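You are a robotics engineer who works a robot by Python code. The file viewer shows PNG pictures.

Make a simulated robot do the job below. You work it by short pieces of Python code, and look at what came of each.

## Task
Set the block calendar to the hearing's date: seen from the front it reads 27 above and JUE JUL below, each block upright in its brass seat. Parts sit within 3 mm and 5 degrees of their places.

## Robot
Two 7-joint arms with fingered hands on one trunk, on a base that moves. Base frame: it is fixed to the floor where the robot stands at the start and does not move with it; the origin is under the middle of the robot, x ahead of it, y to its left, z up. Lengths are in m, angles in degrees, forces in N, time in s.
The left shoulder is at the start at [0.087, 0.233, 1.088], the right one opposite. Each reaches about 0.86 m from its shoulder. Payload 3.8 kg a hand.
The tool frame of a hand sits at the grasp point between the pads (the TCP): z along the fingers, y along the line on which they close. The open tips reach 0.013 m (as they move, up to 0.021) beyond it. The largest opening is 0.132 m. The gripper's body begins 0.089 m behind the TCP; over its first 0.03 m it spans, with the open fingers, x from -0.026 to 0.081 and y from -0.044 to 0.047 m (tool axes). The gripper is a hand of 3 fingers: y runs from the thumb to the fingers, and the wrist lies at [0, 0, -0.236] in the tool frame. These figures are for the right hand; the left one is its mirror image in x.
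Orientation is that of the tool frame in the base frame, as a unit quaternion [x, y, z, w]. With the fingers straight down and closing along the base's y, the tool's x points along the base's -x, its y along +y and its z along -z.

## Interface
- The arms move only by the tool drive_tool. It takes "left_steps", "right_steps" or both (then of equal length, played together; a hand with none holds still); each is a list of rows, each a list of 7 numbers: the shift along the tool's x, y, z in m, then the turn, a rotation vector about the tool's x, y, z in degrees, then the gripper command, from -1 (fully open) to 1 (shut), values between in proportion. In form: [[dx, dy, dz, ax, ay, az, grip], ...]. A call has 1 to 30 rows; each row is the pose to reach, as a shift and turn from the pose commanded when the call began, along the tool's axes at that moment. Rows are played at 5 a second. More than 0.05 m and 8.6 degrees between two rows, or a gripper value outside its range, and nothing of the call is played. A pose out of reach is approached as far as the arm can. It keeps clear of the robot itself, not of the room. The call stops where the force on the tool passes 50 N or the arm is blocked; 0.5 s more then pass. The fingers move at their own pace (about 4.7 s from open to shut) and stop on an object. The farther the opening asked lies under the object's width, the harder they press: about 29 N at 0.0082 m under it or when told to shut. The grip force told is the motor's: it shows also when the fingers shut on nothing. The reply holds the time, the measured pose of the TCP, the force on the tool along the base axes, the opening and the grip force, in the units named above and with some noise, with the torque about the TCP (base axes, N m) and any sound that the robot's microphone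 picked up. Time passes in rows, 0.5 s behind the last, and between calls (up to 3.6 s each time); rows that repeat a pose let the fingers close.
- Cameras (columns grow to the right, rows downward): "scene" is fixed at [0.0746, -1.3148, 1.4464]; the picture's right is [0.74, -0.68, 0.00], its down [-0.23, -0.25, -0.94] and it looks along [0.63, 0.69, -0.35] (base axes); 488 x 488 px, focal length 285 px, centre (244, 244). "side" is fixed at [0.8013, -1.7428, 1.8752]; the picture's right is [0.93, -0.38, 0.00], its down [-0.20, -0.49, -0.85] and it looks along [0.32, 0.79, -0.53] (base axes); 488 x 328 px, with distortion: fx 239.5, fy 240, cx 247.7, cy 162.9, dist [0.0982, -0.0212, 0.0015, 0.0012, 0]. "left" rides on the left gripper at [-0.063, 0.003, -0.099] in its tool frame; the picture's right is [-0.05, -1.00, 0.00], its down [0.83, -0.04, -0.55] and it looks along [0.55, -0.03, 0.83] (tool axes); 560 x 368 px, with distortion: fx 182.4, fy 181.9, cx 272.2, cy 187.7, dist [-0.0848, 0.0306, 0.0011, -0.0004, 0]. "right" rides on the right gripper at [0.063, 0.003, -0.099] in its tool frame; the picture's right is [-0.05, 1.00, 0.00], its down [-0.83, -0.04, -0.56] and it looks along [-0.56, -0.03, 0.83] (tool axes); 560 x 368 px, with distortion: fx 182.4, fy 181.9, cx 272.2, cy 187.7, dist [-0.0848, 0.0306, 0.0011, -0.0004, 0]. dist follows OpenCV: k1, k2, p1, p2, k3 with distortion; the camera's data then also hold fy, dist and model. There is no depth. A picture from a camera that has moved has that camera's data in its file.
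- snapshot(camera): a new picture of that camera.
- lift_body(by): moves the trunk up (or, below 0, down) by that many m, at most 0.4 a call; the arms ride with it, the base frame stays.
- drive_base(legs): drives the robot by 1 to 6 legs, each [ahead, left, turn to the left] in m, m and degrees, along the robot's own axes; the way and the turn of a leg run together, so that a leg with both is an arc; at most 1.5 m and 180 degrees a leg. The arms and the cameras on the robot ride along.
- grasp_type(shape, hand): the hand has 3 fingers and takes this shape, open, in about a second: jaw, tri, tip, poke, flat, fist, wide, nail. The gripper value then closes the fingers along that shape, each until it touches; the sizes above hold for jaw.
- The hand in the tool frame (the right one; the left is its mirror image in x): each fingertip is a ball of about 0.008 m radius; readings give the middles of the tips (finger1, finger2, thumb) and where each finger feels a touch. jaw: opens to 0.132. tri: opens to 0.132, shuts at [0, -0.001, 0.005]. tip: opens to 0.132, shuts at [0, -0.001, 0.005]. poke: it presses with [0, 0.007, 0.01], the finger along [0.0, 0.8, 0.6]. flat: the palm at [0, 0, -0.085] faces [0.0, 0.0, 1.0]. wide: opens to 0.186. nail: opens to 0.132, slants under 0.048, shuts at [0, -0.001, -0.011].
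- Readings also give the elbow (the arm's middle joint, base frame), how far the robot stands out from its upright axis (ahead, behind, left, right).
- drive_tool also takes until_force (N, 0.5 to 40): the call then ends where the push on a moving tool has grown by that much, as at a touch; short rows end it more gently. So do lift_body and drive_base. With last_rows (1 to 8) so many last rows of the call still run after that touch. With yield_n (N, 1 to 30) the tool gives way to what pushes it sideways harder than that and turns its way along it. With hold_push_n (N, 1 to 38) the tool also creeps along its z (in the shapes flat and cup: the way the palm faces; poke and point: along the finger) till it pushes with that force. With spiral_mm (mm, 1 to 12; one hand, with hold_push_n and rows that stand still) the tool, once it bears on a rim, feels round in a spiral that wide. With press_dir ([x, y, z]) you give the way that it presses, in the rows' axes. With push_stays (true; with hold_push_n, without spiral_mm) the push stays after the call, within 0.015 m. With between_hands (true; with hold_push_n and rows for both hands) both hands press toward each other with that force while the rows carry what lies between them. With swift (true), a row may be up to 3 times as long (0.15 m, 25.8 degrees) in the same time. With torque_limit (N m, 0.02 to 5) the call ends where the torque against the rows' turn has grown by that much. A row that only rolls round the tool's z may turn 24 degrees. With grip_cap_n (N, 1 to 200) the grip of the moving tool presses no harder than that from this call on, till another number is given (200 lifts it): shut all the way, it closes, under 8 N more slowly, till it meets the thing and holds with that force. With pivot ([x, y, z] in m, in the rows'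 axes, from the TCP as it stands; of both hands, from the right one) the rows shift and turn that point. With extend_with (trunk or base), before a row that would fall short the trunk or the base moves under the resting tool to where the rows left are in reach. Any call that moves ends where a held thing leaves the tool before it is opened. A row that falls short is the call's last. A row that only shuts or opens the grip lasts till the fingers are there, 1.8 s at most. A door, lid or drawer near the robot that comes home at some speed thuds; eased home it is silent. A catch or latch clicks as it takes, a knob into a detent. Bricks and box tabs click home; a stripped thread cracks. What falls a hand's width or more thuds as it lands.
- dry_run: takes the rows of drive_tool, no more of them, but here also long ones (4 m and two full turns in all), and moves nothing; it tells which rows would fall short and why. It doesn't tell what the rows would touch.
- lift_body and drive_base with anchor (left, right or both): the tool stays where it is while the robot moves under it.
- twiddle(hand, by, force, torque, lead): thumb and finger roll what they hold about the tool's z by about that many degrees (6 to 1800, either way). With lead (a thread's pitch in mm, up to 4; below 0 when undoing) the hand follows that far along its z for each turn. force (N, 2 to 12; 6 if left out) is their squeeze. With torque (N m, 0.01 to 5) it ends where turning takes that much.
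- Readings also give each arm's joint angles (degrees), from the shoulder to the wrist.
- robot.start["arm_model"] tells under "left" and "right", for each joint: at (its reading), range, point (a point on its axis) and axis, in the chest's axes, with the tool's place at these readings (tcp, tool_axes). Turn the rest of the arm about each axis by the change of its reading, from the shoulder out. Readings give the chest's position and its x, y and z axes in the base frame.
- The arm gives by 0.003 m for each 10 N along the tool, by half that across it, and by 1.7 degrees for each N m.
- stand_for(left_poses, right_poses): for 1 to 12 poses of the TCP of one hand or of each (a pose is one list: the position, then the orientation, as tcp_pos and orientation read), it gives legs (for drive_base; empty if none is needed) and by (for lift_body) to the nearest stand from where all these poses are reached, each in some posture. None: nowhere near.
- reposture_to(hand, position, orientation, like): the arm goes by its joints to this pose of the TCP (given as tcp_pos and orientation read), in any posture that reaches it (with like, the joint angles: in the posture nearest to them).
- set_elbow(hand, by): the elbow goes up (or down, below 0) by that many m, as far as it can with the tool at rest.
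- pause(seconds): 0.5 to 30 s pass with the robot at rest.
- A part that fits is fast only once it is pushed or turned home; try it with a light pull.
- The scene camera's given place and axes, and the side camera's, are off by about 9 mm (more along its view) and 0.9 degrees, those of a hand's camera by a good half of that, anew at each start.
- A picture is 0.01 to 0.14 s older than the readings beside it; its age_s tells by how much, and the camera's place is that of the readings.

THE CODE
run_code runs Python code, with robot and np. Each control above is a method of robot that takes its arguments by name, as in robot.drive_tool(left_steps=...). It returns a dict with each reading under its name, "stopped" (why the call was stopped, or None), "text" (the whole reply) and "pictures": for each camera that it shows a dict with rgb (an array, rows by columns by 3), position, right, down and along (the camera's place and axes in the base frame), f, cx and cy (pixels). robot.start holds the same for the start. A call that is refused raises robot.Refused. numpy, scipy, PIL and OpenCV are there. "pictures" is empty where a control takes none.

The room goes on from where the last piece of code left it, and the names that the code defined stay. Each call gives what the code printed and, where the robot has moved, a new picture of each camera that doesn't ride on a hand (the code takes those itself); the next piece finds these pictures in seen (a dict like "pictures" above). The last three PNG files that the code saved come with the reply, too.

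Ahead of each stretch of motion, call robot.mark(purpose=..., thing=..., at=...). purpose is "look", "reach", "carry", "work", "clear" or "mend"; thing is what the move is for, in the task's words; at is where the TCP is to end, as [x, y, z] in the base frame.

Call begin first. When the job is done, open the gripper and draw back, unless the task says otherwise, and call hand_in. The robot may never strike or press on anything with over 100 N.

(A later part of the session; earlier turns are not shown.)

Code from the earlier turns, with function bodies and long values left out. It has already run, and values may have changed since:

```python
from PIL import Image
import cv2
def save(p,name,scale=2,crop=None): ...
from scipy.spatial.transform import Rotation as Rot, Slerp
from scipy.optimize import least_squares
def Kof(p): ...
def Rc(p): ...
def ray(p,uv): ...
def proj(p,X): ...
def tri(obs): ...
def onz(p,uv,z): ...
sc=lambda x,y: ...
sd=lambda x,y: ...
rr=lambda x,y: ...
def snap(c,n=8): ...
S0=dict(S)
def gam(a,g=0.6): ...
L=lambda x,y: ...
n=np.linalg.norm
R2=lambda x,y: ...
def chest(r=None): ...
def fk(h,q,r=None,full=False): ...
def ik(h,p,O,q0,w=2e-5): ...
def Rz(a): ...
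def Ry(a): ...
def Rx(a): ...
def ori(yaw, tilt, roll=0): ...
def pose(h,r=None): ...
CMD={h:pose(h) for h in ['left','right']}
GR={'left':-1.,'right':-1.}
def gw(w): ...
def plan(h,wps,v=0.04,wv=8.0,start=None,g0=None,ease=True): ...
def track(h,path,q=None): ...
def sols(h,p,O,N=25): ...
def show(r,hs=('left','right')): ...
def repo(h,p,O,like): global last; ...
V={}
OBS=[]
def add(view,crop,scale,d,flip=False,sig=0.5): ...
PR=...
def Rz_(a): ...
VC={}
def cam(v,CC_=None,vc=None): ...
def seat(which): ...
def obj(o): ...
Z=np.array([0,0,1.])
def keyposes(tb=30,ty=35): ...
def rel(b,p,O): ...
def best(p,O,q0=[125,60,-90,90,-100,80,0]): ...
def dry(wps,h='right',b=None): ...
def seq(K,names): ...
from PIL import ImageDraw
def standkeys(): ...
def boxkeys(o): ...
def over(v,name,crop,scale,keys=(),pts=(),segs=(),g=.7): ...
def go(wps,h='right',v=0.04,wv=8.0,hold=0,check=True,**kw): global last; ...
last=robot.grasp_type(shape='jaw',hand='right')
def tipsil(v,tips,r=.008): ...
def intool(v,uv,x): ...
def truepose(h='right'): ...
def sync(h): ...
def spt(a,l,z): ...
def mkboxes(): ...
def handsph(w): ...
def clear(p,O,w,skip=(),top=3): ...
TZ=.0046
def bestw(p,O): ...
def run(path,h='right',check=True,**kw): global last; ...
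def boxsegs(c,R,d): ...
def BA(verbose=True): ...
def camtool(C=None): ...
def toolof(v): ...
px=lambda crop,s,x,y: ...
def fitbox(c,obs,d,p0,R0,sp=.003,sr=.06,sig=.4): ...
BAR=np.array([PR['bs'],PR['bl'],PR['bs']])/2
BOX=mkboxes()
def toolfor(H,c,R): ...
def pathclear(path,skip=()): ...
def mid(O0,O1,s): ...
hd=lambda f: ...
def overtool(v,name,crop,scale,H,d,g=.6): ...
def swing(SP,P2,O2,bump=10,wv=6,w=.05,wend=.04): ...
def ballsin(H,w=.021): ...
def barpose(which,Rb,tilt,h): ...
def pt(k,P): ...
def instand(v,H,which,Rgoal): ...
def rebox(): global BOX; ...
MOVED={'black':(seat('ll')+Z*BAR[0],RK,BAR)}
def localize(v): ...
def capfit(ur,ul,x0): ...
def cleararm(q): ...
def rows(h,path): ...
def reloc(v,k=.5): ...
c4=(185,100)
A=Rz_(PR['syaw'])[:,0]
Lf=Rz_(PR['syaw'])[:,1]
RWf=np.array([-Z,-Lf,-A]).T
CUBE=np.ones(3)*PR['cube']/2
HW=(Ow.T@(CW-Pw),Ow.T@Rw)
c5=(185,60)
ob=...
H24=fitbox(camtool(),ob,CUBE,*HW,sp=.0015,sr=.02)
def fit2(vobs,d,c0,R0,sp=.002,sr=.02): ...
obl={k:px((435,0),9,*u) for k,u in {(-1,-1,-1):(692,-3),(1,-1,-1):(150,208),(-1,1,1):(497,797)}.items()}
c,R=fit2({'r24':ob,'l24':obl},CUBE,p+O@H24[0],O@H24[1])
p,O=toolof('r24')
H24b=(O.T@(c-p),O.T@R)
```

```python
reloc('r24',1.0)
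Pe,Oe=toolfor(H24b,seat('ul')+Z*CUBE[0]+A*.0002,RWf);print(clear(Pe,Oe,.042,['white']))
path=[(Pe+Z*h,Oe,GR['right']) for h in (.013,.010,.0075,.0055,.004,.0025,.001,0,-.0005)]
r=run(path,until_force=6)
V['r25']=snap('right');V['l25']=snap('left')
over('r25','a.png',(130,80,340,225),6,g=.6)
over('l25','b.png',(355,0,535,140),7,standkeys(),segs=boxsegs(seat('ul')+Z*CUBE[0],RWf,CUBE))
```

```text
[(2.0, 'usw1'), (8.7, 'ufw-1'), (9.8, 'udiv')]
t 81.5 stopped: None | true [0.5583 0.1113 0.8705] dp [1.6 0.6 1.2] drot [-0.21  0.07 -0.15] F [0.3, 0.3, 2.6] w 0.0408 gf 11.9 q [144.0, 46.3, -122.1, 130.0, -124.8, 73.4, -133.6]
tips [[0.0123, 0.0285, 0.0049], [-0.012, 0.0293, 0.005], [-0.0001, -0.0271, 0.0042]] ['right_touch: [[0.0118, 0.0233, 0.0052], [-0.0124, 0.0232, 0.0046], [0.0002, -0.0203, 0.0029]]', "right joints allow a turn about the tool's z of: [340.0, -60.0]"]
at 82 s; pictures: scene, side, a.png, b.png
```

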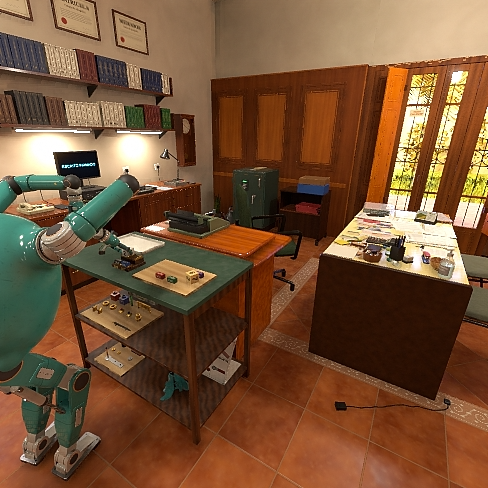

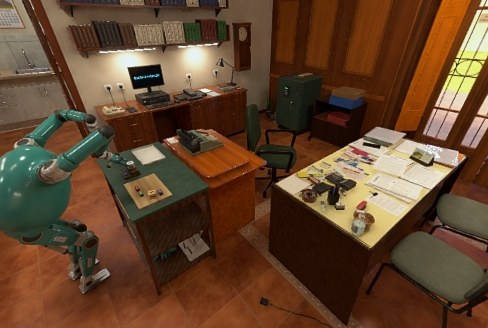

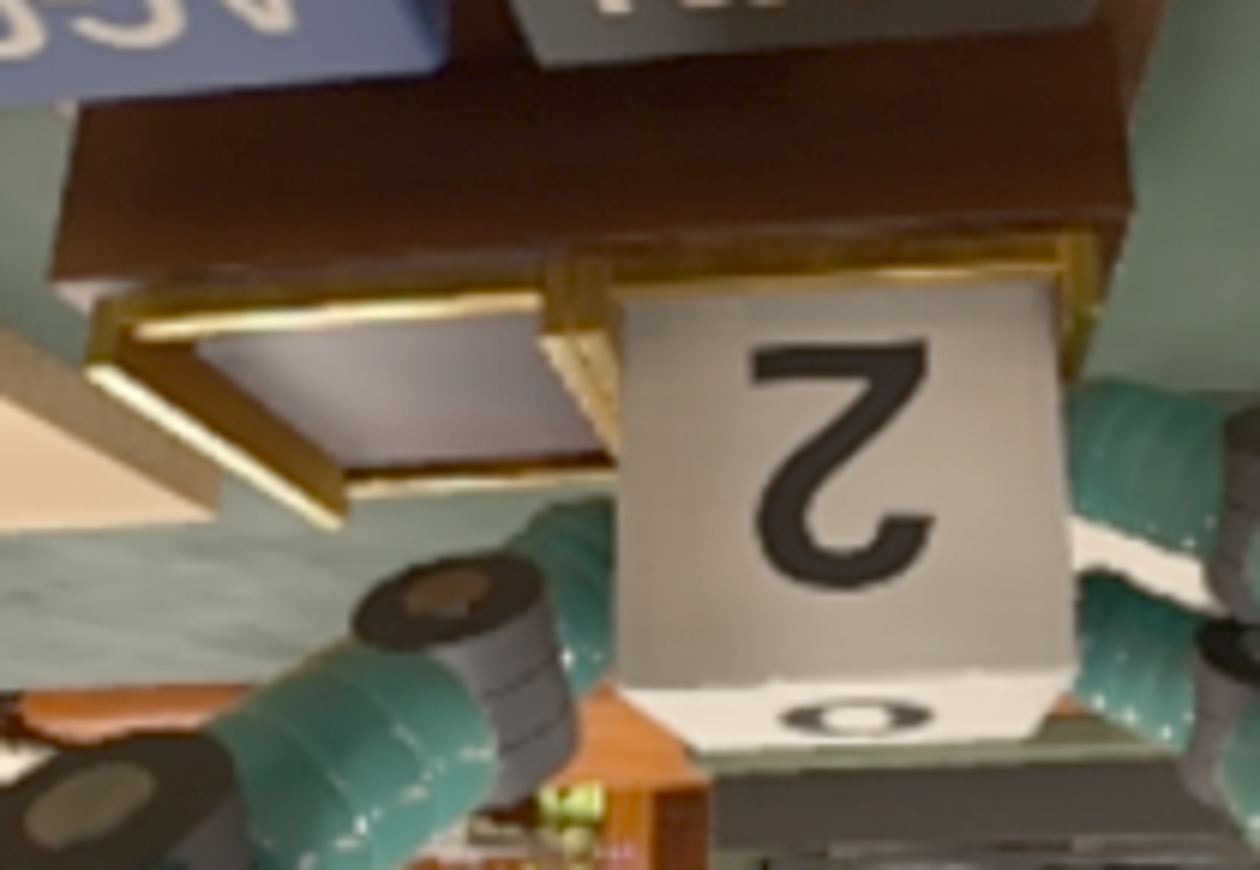

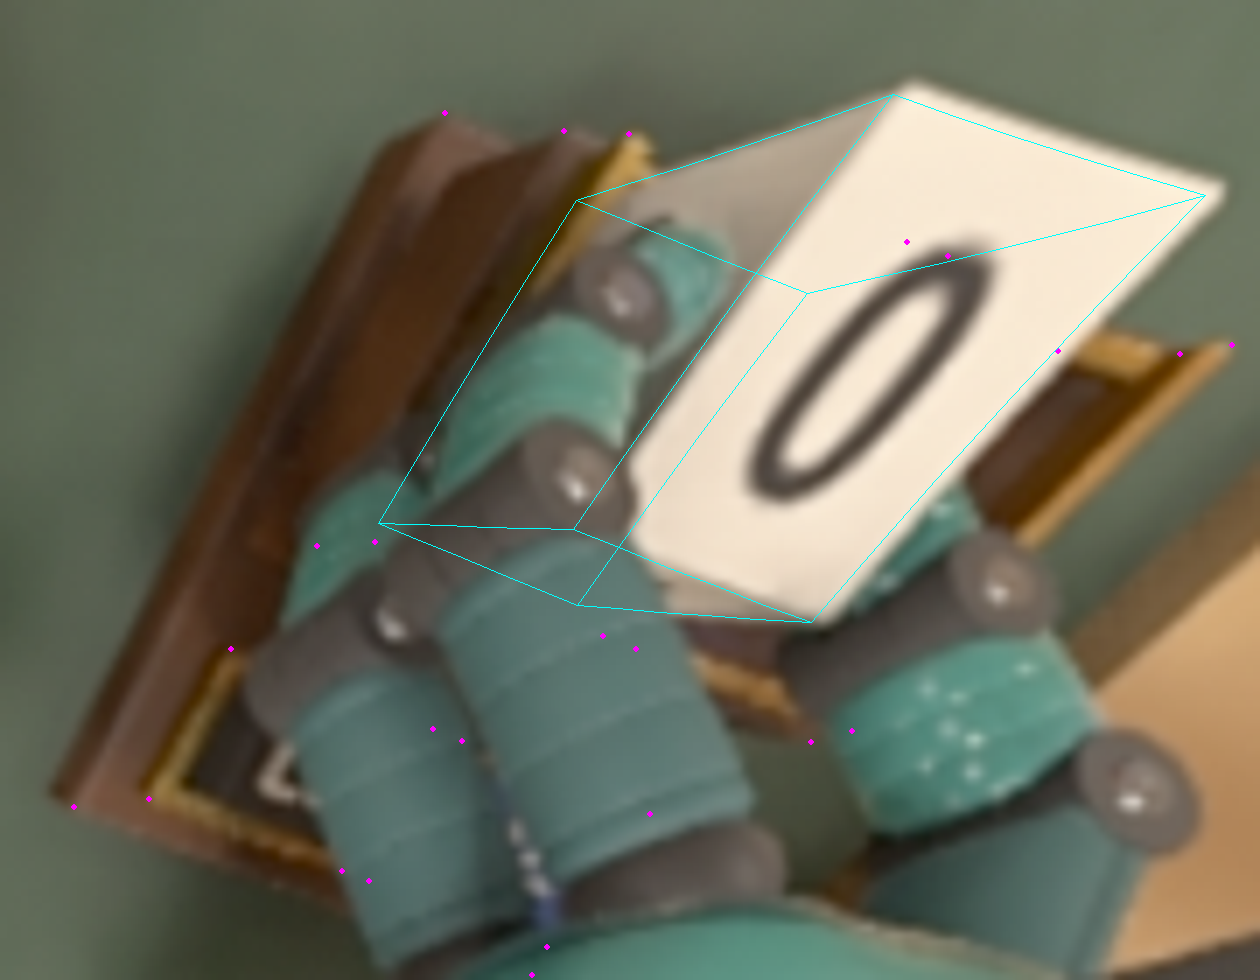

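```python
c6=(130,80)
add('r25',c6,6,{('ud',-1,-1,1):(537,337),('ud',-1,1,1):(610,332),('ud',-1,-1,0):(545,261),('st',-1,1,1):(1134,204),('st',-1,-1,1):(49,281),('uo',-1,-1,1):(82,368),('uo',1,-1,1):(327,531),('ui',1,-1,1):(347,528),('uo',-1,1,1):(1104,305),('board',1,1):(219,519)},sig=.6)
localize('r25');instand('r25',H24b,'ul',RWf)
# template check of the yellow cube's right face in the scene camera
from PIL import ImageFont
def glyph7():
    im=Image.new('L',(200,200),0);d=ImageDraw.Draw(im);d.line([(55,45),(145,45)],fill=255,width=22);d.line([(138,52),(105,105),(88,165)],fill=255,width=24);return np.array(im)/255.
Ry_=Rz_(PR['yellow_yaw']);CY=obj('yellow')+Z*CUBE[0]
for cn in ('scene','side'):
    cs=S0[cn];quad=proj(cs,np.array([CY+Ry_@(CUBE*s) for s in [(-1,-1,1),(1,-1,1),(1,-1,-1),(-1,-1,-1)]]))
    quad+=np.array(sc(745,270) if cn=='scene' else sd(467,422))-.5-proj(cs,CY+Z*CUBE[0])[0]
    x0,y0=(quad.min(0)-4).astype(int);Ig=cs['rgb'][y0:y0+18,x0:x0+18].astype(float).mean(2);out=[]
    for k,nm in enumerate(['up','near','down','far']):
        T=np.rot90(glyph7(),k).astype(np.float32);b=-1
        for dx in np.arange(-.75,.8,.25):
            for dy in np.arange(-.75,.8,.25):
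                M=cv2.getPerspectiveTransform(np.float32([[0,0],[200,0],[200,200],[0,200]]),np.float32((quad+[dx,dy]-[x0,y0]+.5)*10))
                f=lambda a:cv2.resize(cv2.warpPerspective(a,M,(180,180)),(18,18),interpolation=cv2.INTER_AREA)
                m=f(np.ones_like(T))>.97;b=max(b,-np.corrcoef(f(T)[m],Ig[m])[0,1])
        out.append((nm,round(b,2)))
    print(cn,out)
MOVED['white']=(seat('ul')+Z*CUBE[0],RWf,CUBE);rebox()
RYf=np.array([Z,A,Lf]).T;print(np.linalg.det(RYf))
for ty in (32,35,38,41):
    Oy=ori(PR['yellow_yaw'],-ty,180);Py=CY+Ry_@[.005,0,.002]-Oy[:,2]*TZ;HY=(Oy.T@(CY-Py),Oy.T@Ry_)
    Pf,Of=toolfor(HY,seat('ur')+Z*CUBE[0],RYf)
    p0,O0=CMD['right'];g=gw(.06)
    wps=[(p0+Z*.045-A*.005,O0,g),(np.array([.63,-.10,.92]),ori(5,8,90),g),(Py+Z*.045,ori(PR['yellow_yaw'],-ty+7,180),g),(Py,Oy,g)]
    print(ty,clear(Py,Oy,.06,['yellow']),clear(Pf,Of,.042),clear(Pf,Of,.056),dry(wps+[(Py+Z*.045,ori(PR['yellow_yaw'],-ty+7,180),g),(Pf+Z*.05-Lf*.03,Of,0),(Pf,Of,0)]))
```

```text
r25 loc rms 0.6234050835956816 [-0.5 -0.6 -1.6  0.3  0.5  0.5]
tool-cmd [ 0.1663 -0.2796  0.9847] [-0.1833  0.0883 -0.1311] obj centre in seat (a,l,z) [ 0.3 -0.4 22.1] rot [-0.1  0.1 -0.1]
scene [('up', np.float64(0.26)), ('near', np.float64(0.55)), ('down', np.float64(0.26)), ('far', np.float64(0.83))]
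side [('up', np.float64(0.44)), ('near', np.float64(0.81)), ('down', np.float64(0.28)), ('far', np.float64(0.93))]
1.0
32 [(9.1, 'board'), (15.9, 'purple'), (22.2, 'table')] [(4.7, 'ufw-1'), (7.1, 'udiv'), (8.1, 'white')] [(8.0, 'ufw-1'), (10.1, 'white'), (10.2, 'step')] every row is in reach
35 [(8.6, 'board'), (15.2, 'purple'), (21.7, 'table')] [(5.0, 'ufw-1'), (7.2, 'udiv'), (8.4, 'white')] [(8.2, 'ufw-1'), (10.5, 'step'), (10.5, 'udiv')] every row is in reach
38 [(8.1, 'board'), (14.4, 'purple'), (21.2, 'table')] [(5.4, 'ufw-1'), (7.2, 'udiv'), (8.8, 'white')] [(8.5, 'ufw-1'), (10.4, 'udiv'), (10.9, 'step')] every row is in reach
41 [(7.6, 'board'), (13.6, 'purple'), (20.7, 'table')] [(5.8, 'ufw-1'), (7.3, 'udiv'), (9.2, 'white')] [(8.9, 'ufw-1'), (10.3, 'udiv'), (11.2, 'step')] every row is in reach
at 82 s; pictures: scene, side
```

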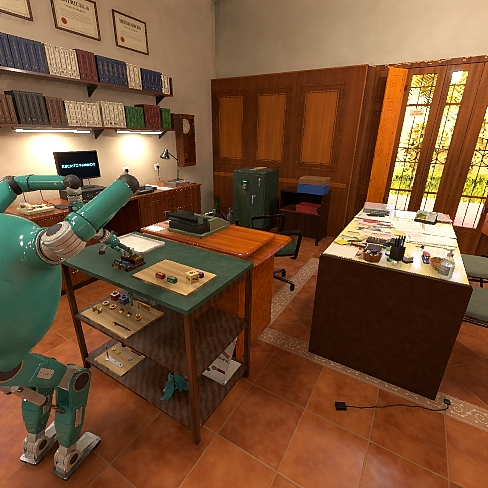

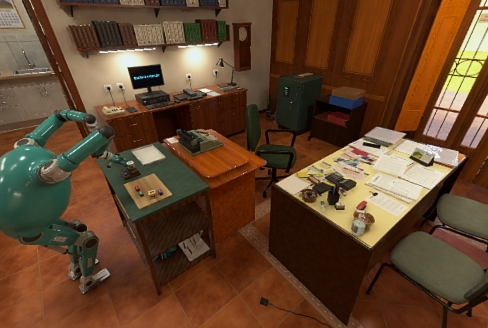

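```python
ty=38
Oy=ori(PR['yellow_yaw'],-ty,180);Py=CY+Ry_@[.005,0,.002]-Oy[:,2]*TZ;HY=(Oy.T@(CY-Py),Oy.T@Ry_)
p0,O0=CMD['right'];g=gw(.062)
wps=[(p0+Z*.045-A*.005,O0,g),(np.array([.63,-.10,.92]),ori(5,8,90),g),(Py+Z*.05,ori(PR['yellow_yaw'],-ty+7,180),g),(Py,Oy,gw(.06))]
path=[(p0+Z*.0005,O0,gw(.056))]+plan('right',wps,g0=gw(.058),v=.035,wv=8)
print(len(path),pathclear(path),pathclear(path,['white'])[:2],pathclear(path[3:-3]))
robot.mark(purpose='clear',thing='block with the 2',at=(p0+Z*.045).tolist())
r=run(path[:1])
robot.mark(purpose='reach',thing='block with the 7',at=Py.tolist())
r=run(path[1:])
V['r26']=snap('right');V['l26']=snap('left');overtool('r26','a.png',(185,100,365,250),6.5,HY,CUBE);over('r26','r.png',(0,0,560,368),2.5,boxkeys('red')+boxkeys('yellow')+[('board',-1,1),('board',-1,-1)])
over('l26','b.png',(355,0,535,140),7,standkeys(),segs=boxsegs(seat('ul')+Z*CUBE[0],RWf,CUBE))
```

```text
31 [((5.4, 'usw1'), 0), ((7.5, 'white'), 1), ((8.1, 'board'), 30), ((8.7, 'yellow'), 29)] [((5.4, 'usw1'), 0), ((8.1, 'board'), 30)] [((15.2, 'white'), 0), ((17.3, 'yellow'), 24), ((17.8, 'white'), 1), ((19.3, 'yellow'), 23)]
t 82.7 stopped: None | true [0.5587 0.1102 0.8692] dp [ 2.  -0.6 -0.5] drot [-0.28  0.12 -0.21] F [-0.4, -0.3, 0.0] w 0.0553 gf 0.0 q [143.9, 46.2, -122.1, 130.0, -124.8, 73.4, -133.6]
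tips [[0.0119, 0.0346, 0.0054], [-0.0126, 0.0349, 0.0052], [-0.0005, -0.0356, 0.0046]] ["right joints allow a turn about the tool's z of: [340.0, -60.0]"]
t 89.2 stopped: None | true [ 0.7005 -0.3054  0.8431] dp [ 1.2 -0.7  1.6] drot [ 0.29 -0.25 -0.04] F [0.1, 0.4, 0.9] w 0.0601 gf 0.0 q [109.4, 76.9, -124.6, 39.3, -40.4, 107.2, -85.8]
tips [[0.0126, 0.0386, 0.0052], [-0.0116, 0.0377, 0.0052], [-0.0001, -0.0392, 0.004]] ["right joints allow a turn about the tool's z of: [260.0, -90.0]"]
at 89 s; pictures: scene, side, a.png, r.png, b.png
```

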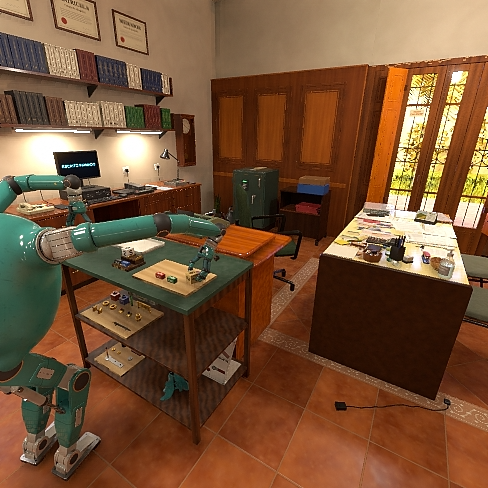

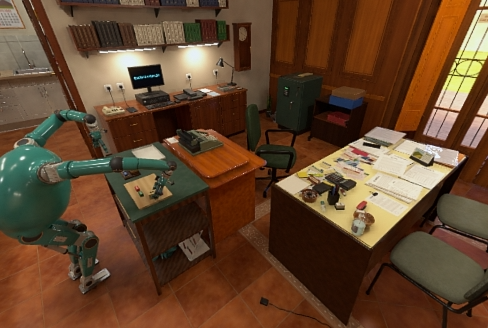

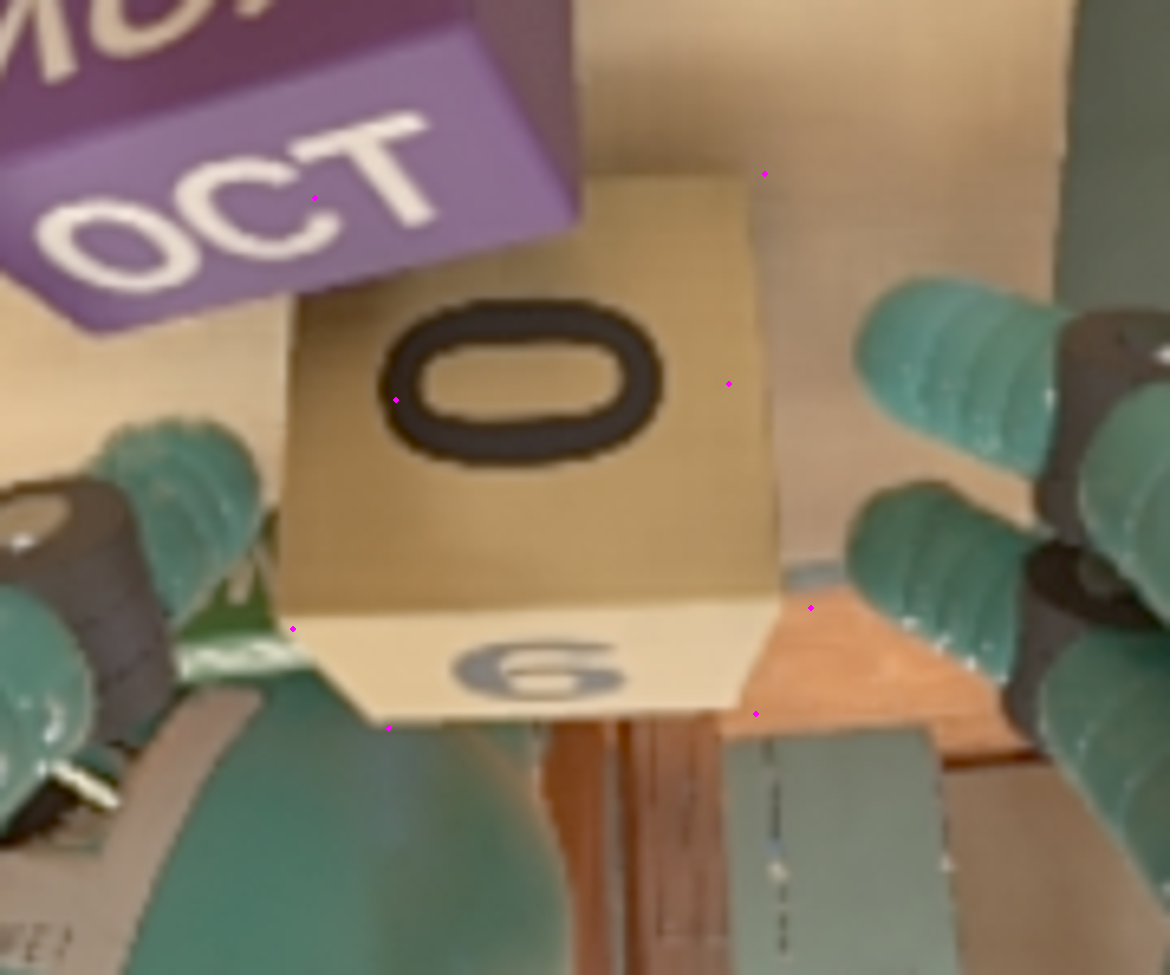

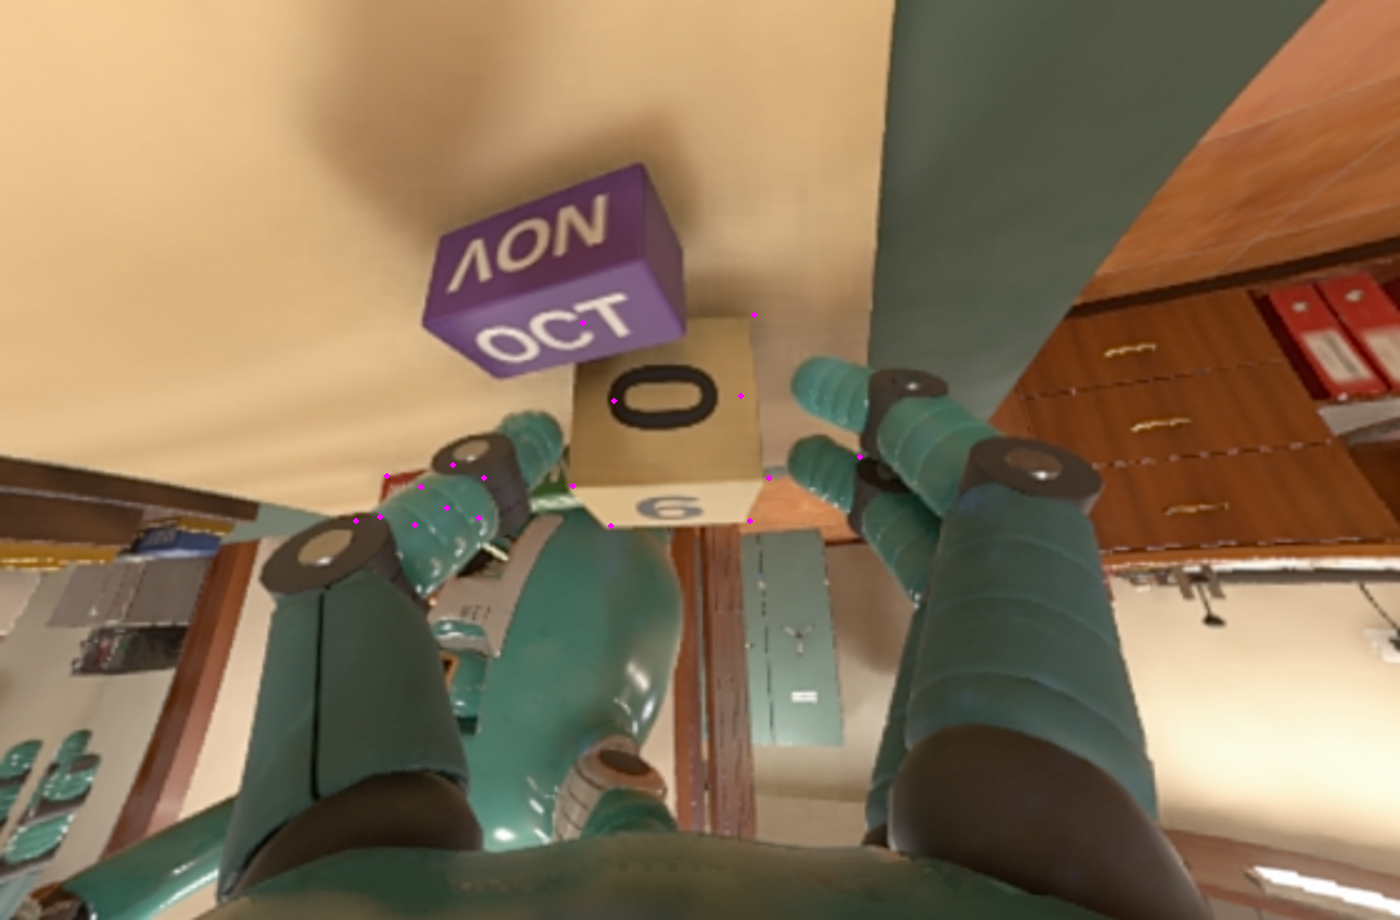

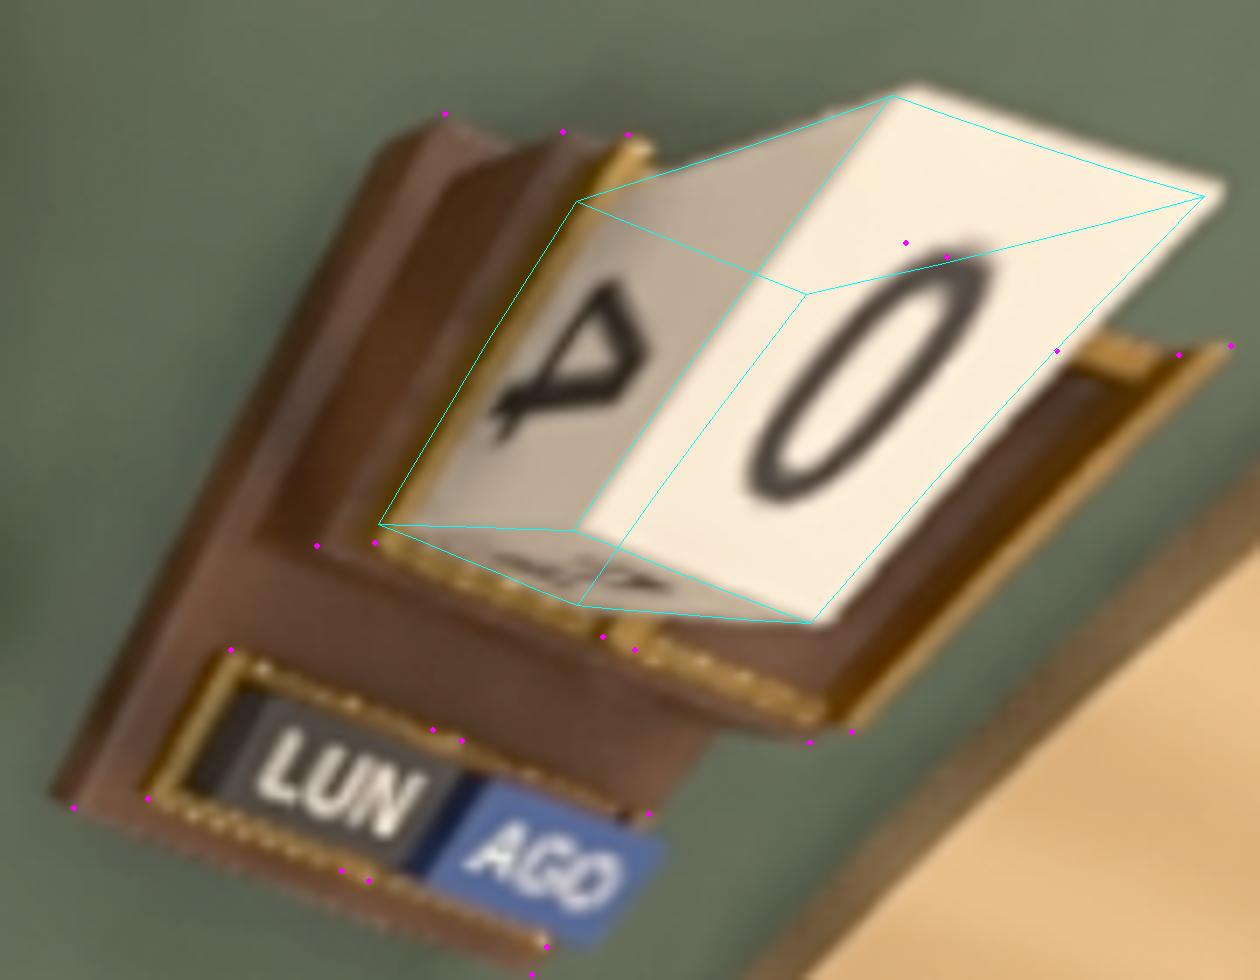

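```python
add('r26',c4,6.5,{('yellow',1,-1,0):(745,176),('yellow',1,-1,1):(783,598),('yellow',1,1,1):(275,617),('yellow',-1,1,1):(372,723),('yellow',-1,-1,1):(735,707)})
localize('r26');print(toolof('r26')[0]-CMD['right'][0]);reloc('r26',.6)
r=run([(Py,Oy,gw(.05)),(Py,Oy,gw(.036)),(Py,Oy,gw(.036))],grip_cap_n=12)
V['r27']=snap('right')
Ph,Oh=toolfor(HY,seat('ur')+Z*(CUBE[0]+.016),RYf)
O1_=ori(PR['yellow_yaw'],-ty+5,180)
path=plan('right',[(Py+Z*.045,O1_,None),(np.array([.645,-.12,.925]),mid(O1_,Oh,.5),None),(Ph+Z*.042-Lf*.012,Oh,None),(Ph,Oh,None)],wv=7.8,v=.035)
def heldclear(path,H,d,skip):
    g_=np.array([[a,b,c] for a in(-1,0,1) for b in(-1,0,1) for c in(-1,0,1)])*d;out=[]
    for i,(p,O,g) in enumerate(path):
        X=p+(H[0]+g_@H[1].T)@O.T
        for k,(c,R,dd) in BOX.items():
            if k not in skip: out.append((round(1000*n(np.maximum(abs((X-c)@R)-dd,0),axis=1).min(),1),k,i))
    return sorted(out)[:4]
print(len(path),pathclear(path,['yellow','board']),heldclear(path,HY,CUBE,['yellow']))
if .038<last['right_grip_width']<.045:
    robot.mark(purpose='carry',thing='block with the 7',at=(Ph-Z*.016).tolist())
    r=run(path)
    V['r28']=snap('right');V['l28']=snap('left')
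    over('r28','r.png',(170,90,420,300),5,standkeys(),g=.6,segs=boxsegs(*BOX['white']))
    overtool('r28','a.png',(185,100,365,250),6.5,HY,CUBE)
    save(V['l28'],'l.png',2)
```

```text
r26 loc rms 0.2373099065873464 [ 1.1 -0.4 -0.2  0.9  1.5 -0.4]
[ 0.0015 -0.002   0.0013]
t 91.0 stopped: None | true [ 0.6993 -0.3043  0.8411] dp [ 0.   0.4 -0.4] drot [-0.1   0.1   0.04] F [0.4, -0.2, -0.2] w 0.04 gf 11.3 q [109.6, 76.9, -124.6, 40.1, -40.5, 107.0, -85.0]
tips [[0.0119, 0.0281, 0.0051], [-0.012, 0.0284, 0.0046], [-0.0006, -0.0284, 0.0044]] ['left_mean force: [-0.25, 0.16, -0.23]', 'right_mean force: [-0.17, -0.14, -0.04]', 'right_touch: [[0.0117, 0.0219, 0.0044], [-0.012, 0.022, 0.0051], [0.0004, -0.0215, 0.0035]]', "right joints allow a turn about the tool's z of: [260.0, -90.0]"]
18 [((9.2, 'white'), 17), ((15.8, 'white'), 16), ((25.2, 'purple'), 0), ((41.0, 'white'), 15)] [(np.float64(7.0), 'udiv', 17), (np.float64(7.1), 'usw-1', 17), (np.float64(8.9), 'white', 17), (np.float64(12.0), 'ufw-1', 17)]
t 95.1 stopped: None | true [0.5796 0.0717 0.8817] dp [ 0.4  2.1 -2.8] drot [-0.25  0.16 -0.01] F [-0.6, 0.1, -0.4] w 0.0399 gf 11.9 q [137.0, 22.5, -126.3, 71.7, -64.2, 104.1, 71.9]
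tips [[0.0119, 0.0281, 0.0051], [-0.012, 0.0284, 0.0046], [-0.0006, -0.0284, 0.0044]] ['right_touch: [[0.0128, 0.0219, 0.0048], [-0.0128, 0.0222, 0.0041], [0.0003, -0.022, 0.0044]]', "right joints allow a turn about the tool's z of: [100.0, -240.0]"]
at 95 s; pictures: scene, side, r.png, a.png, l.png
```

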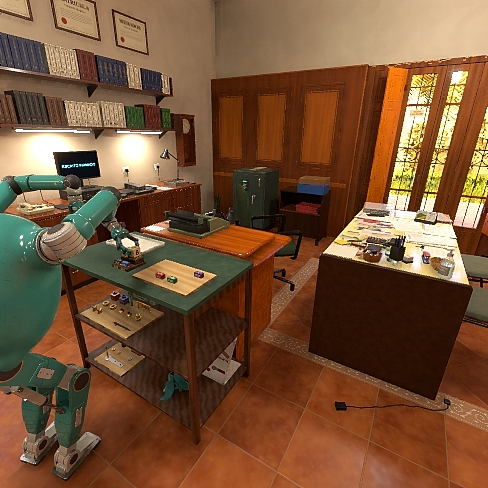

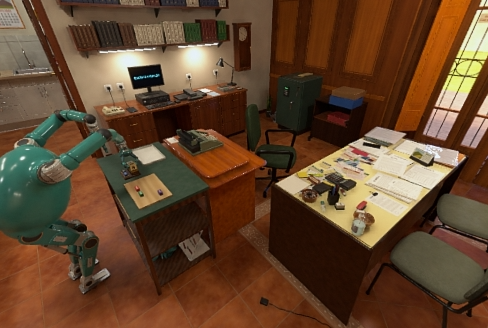

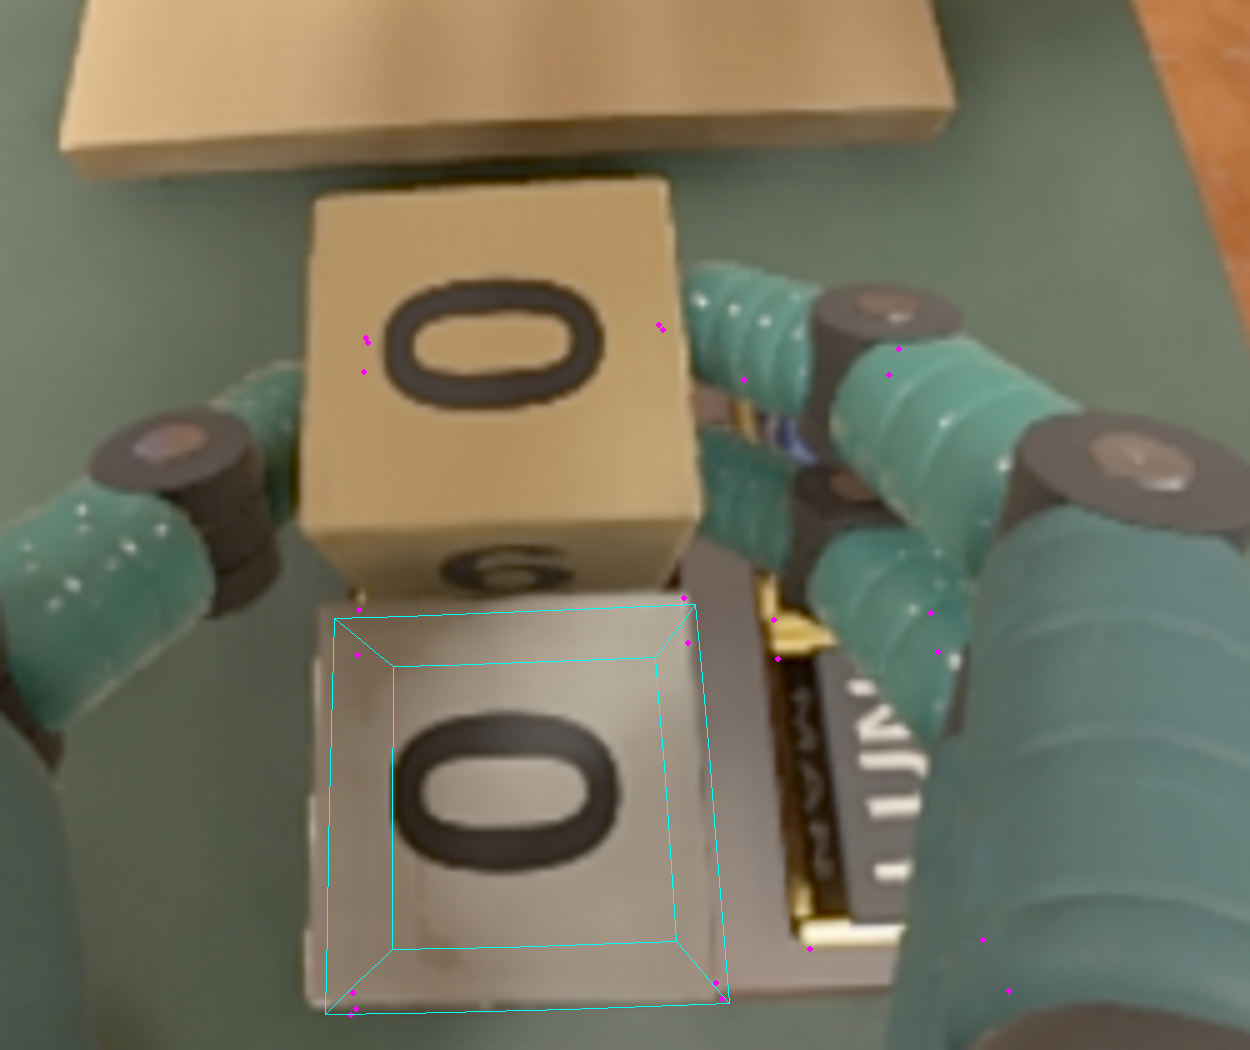

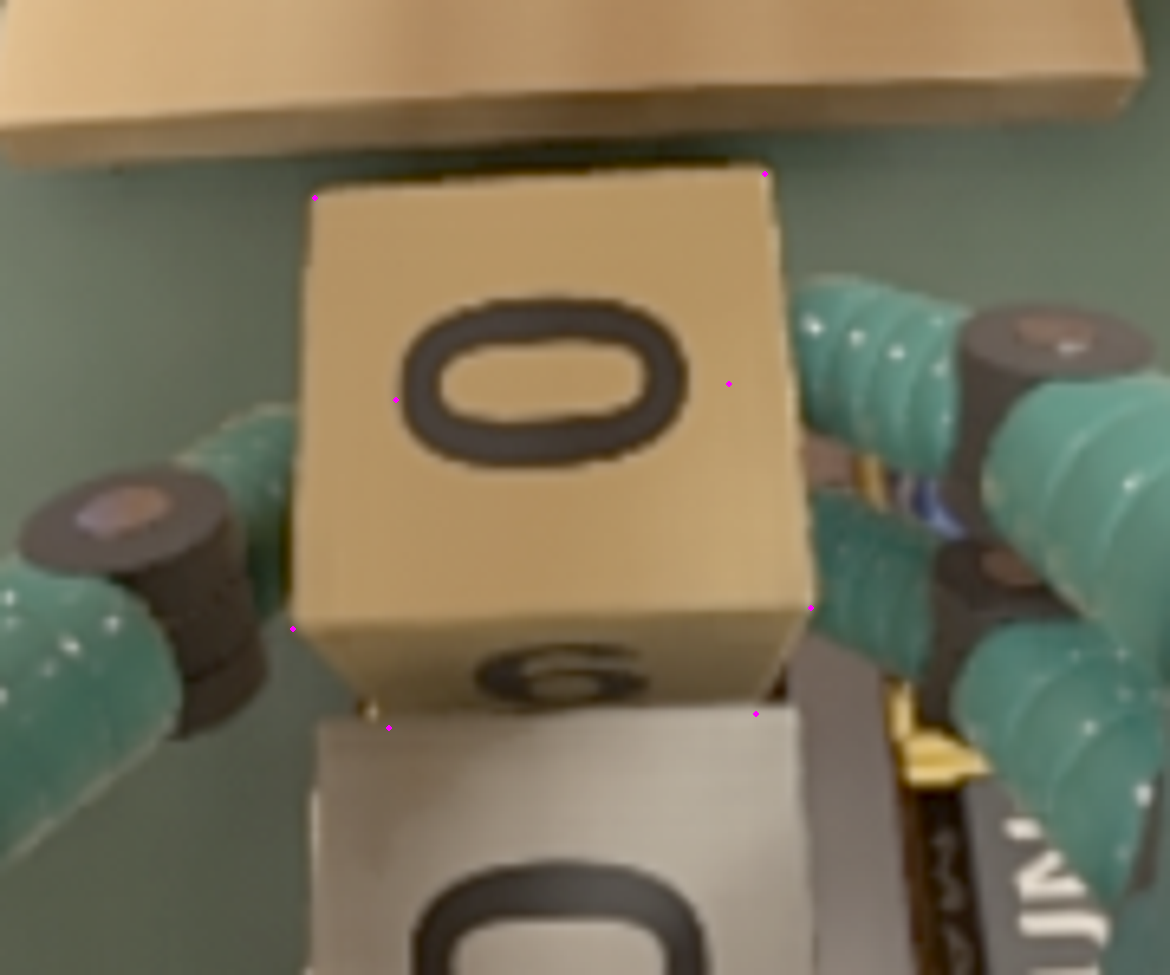

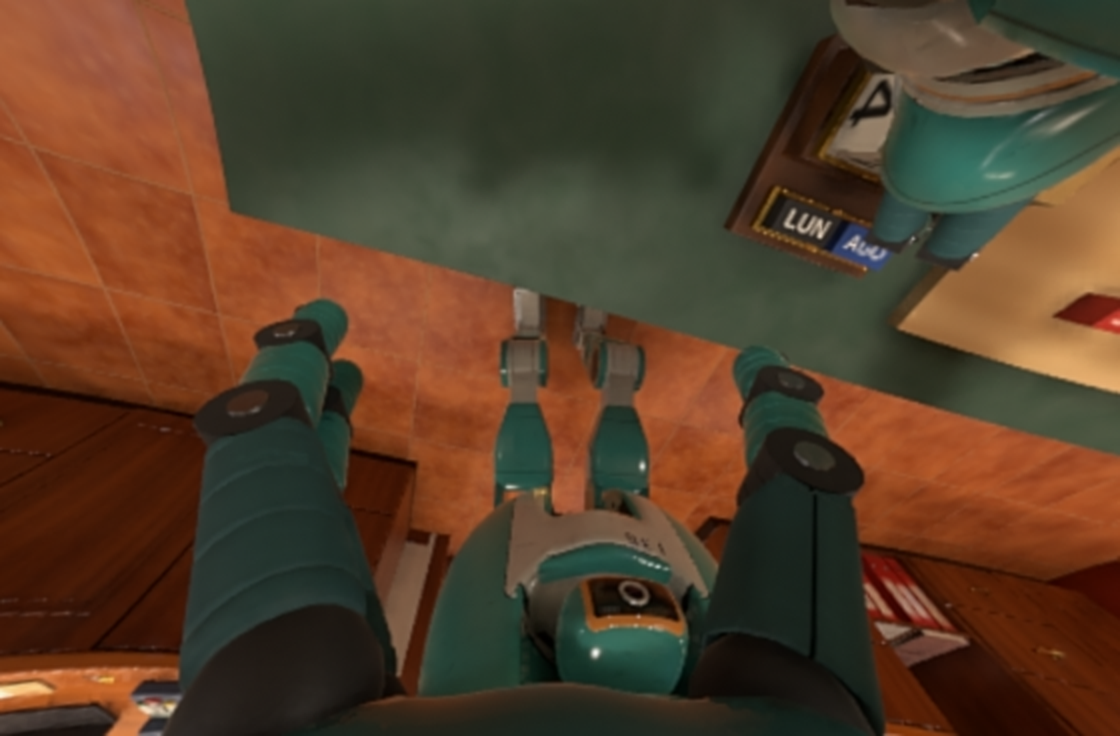

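```python
pt1=pt
def pt(k,P):
    if k[0]=='wt': return np.array([P['sx'],P['sy'],0])+Rz_(P['syaw'])@[P['au']+.0004+k[1]*P['cube']/2,P['Lu']/2-.0004+k[2]*P['cube']/2,P['zu']+P['cube']]
    return pt1(k,P)
c7=(170,90)
add('r28',c7,5,{('wt',1,-1):(320,604),('wt',-1,-1):(689,591),('wt',1,1):(305,1008),('wt',-1,1):(724,998),('lo',1,1,1):(801,947),('ld',1,1,1):(771,655),('board',1,1):(58,151),('board',-1,1):(957,106)})
localize('r28')
ob={k:px(c4,6.5,*u) for k,u in {(1,1,-1):(311,191),(1,-1,-1):(771,164),(1,-1,1):(817,606),(1,1,1):(290,628)}.items()}
H28=fitbox(camtool(),ob,CUBE,*HY,sp=.001,sr=.01)
instand('r28',H28,'ur',RYf)
overtool('r27','a.png',(185,100,365,250),6.5,H28,CUBE)
over('r28','r.png',(170,90,420,300),5,standkeys()+[('board',1,1),('board',-1,1)]+[('wt',a,b) for a in(1,-1) for b in(1,-1)],g=.6)
```

```text
r28 loc rms 0.6569965399212288 [ 0.8  1.7  1.2  5.5  2.1 -0.4]
fit rms 0.1416645312325346 dp [ 1.109   0.2289 -1.1706] dr [-0.0104  0.1718 -0.129 ]
tool-cmd [-0.7804  2.4793 -4.2817] [-0.5825  0.1914 -0.0408] obj centre in seat (a,l,z) [-0.3  2.8 35. ] rot [-0.7  0.5  0. ]
at 95 s; pictures: a.png, r.png
```

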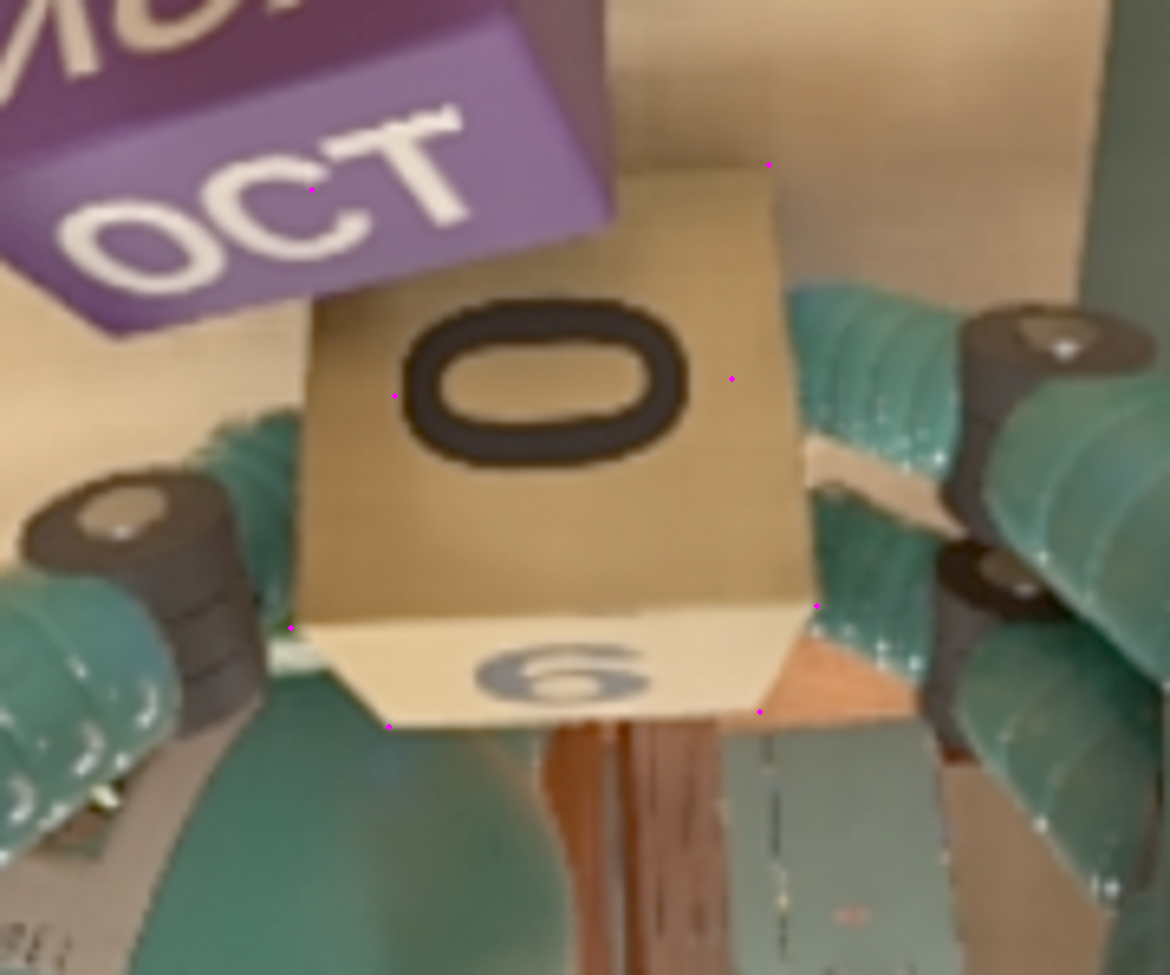

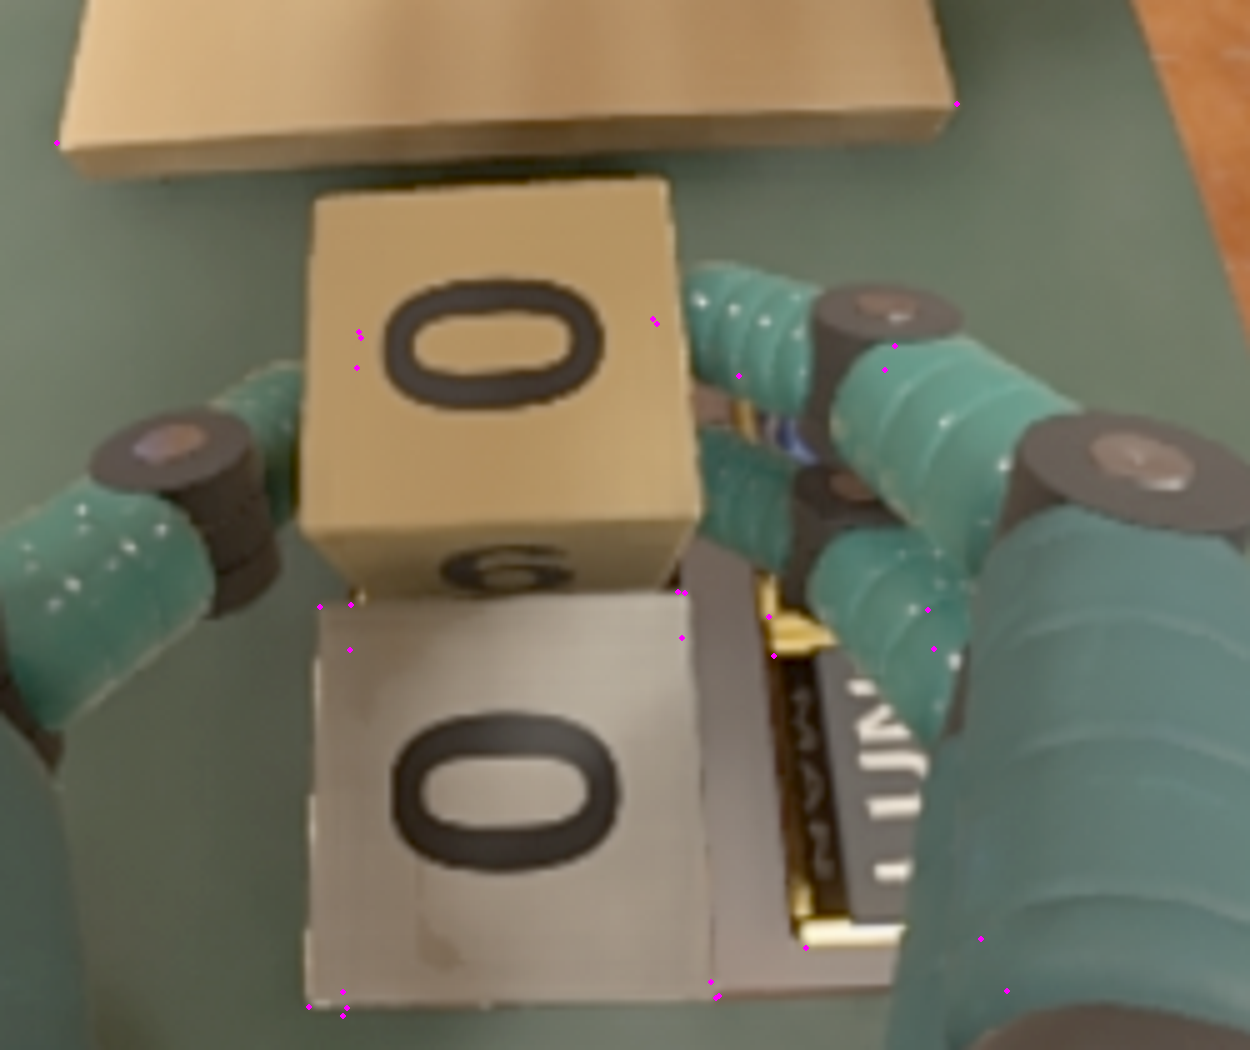

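```python
OBS[:]=[o for o in OBS if o[0]!='r28']
add('r28',c7,5,{('wt',1,-1):(319,604),('wt',-1,-1):(688,591),('wt',1,1):(306,1008),('wt',-1,1):(715,1000),('lo',1,1,1):(801,947),('ld',1,1,1):(771,655)})
add('r28',c7,5,{('board',1,1):(58,151),('board',-1,1):(957,106)},sig=1.0)
localize('r28');instand('r28',H28,'ur',RYf)
reloc('r28',1.0)
Pe,Oe=toolfor(H28,seat('ur')+Z*CUBE[0],RYf);print(clear(Pe,Oe,.042,['yellow']))
path=[(Pe+Z*h,Oe,GR['right']) for h in (.013,.0115,.0095,.0075,.0055,.004,.0025,.001,0,-.0005)]
r=run(path,until_force=5)
V['r29']=snap('right')
over('r29','r.png',(170,90,420,300),5,g=.6)
overtool('r29','a.png',(185,100,365,250),6.5,H28,CUBE)
```

```text
r28 loc rms 0.7067643870855167 [ 1.1  1.3  1.3  1.5  1.5 -1.9]
tool-cmd [-0.941   2.3938 -4.4224] [-0.3636  0.2471  0.0622] obj centre in seat (a,l,z) [-0.5  2.8 34.9] rot [-0.4  0.5  0.1]
[(3.8, 'ufw-1'), (6.4, 'udiv'), (7.4, 'step')]
t 97.5 stopped: None | true [0.5797 0.0683 0.8686] dp [ 0.2 -1.2  2.1] drot [-0.17 -0.19  0.12] F [0.3, 1.1, 2.0] w 0.0401 gf 12.1 q [135.9, 22.6, -126.6, 72.1, -64.9, 102.7, 72.8]
tips [[0.0119, 0.0281, 0.0051], [-0.012, 0.0284, 0.0046], [-0.0006, -0.0284, 0.0044]] ['right_touch: [[0.0103, 0.022, 0.0049], [-0.0111, 0.022, 0.0052], [0.0006, -0.0224, 0.0036]]', "right joints allow a turn about the tool's z of: [100.0, -250.0]"]
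at 97 s; pictures: scene, side, r.png, a.png
```

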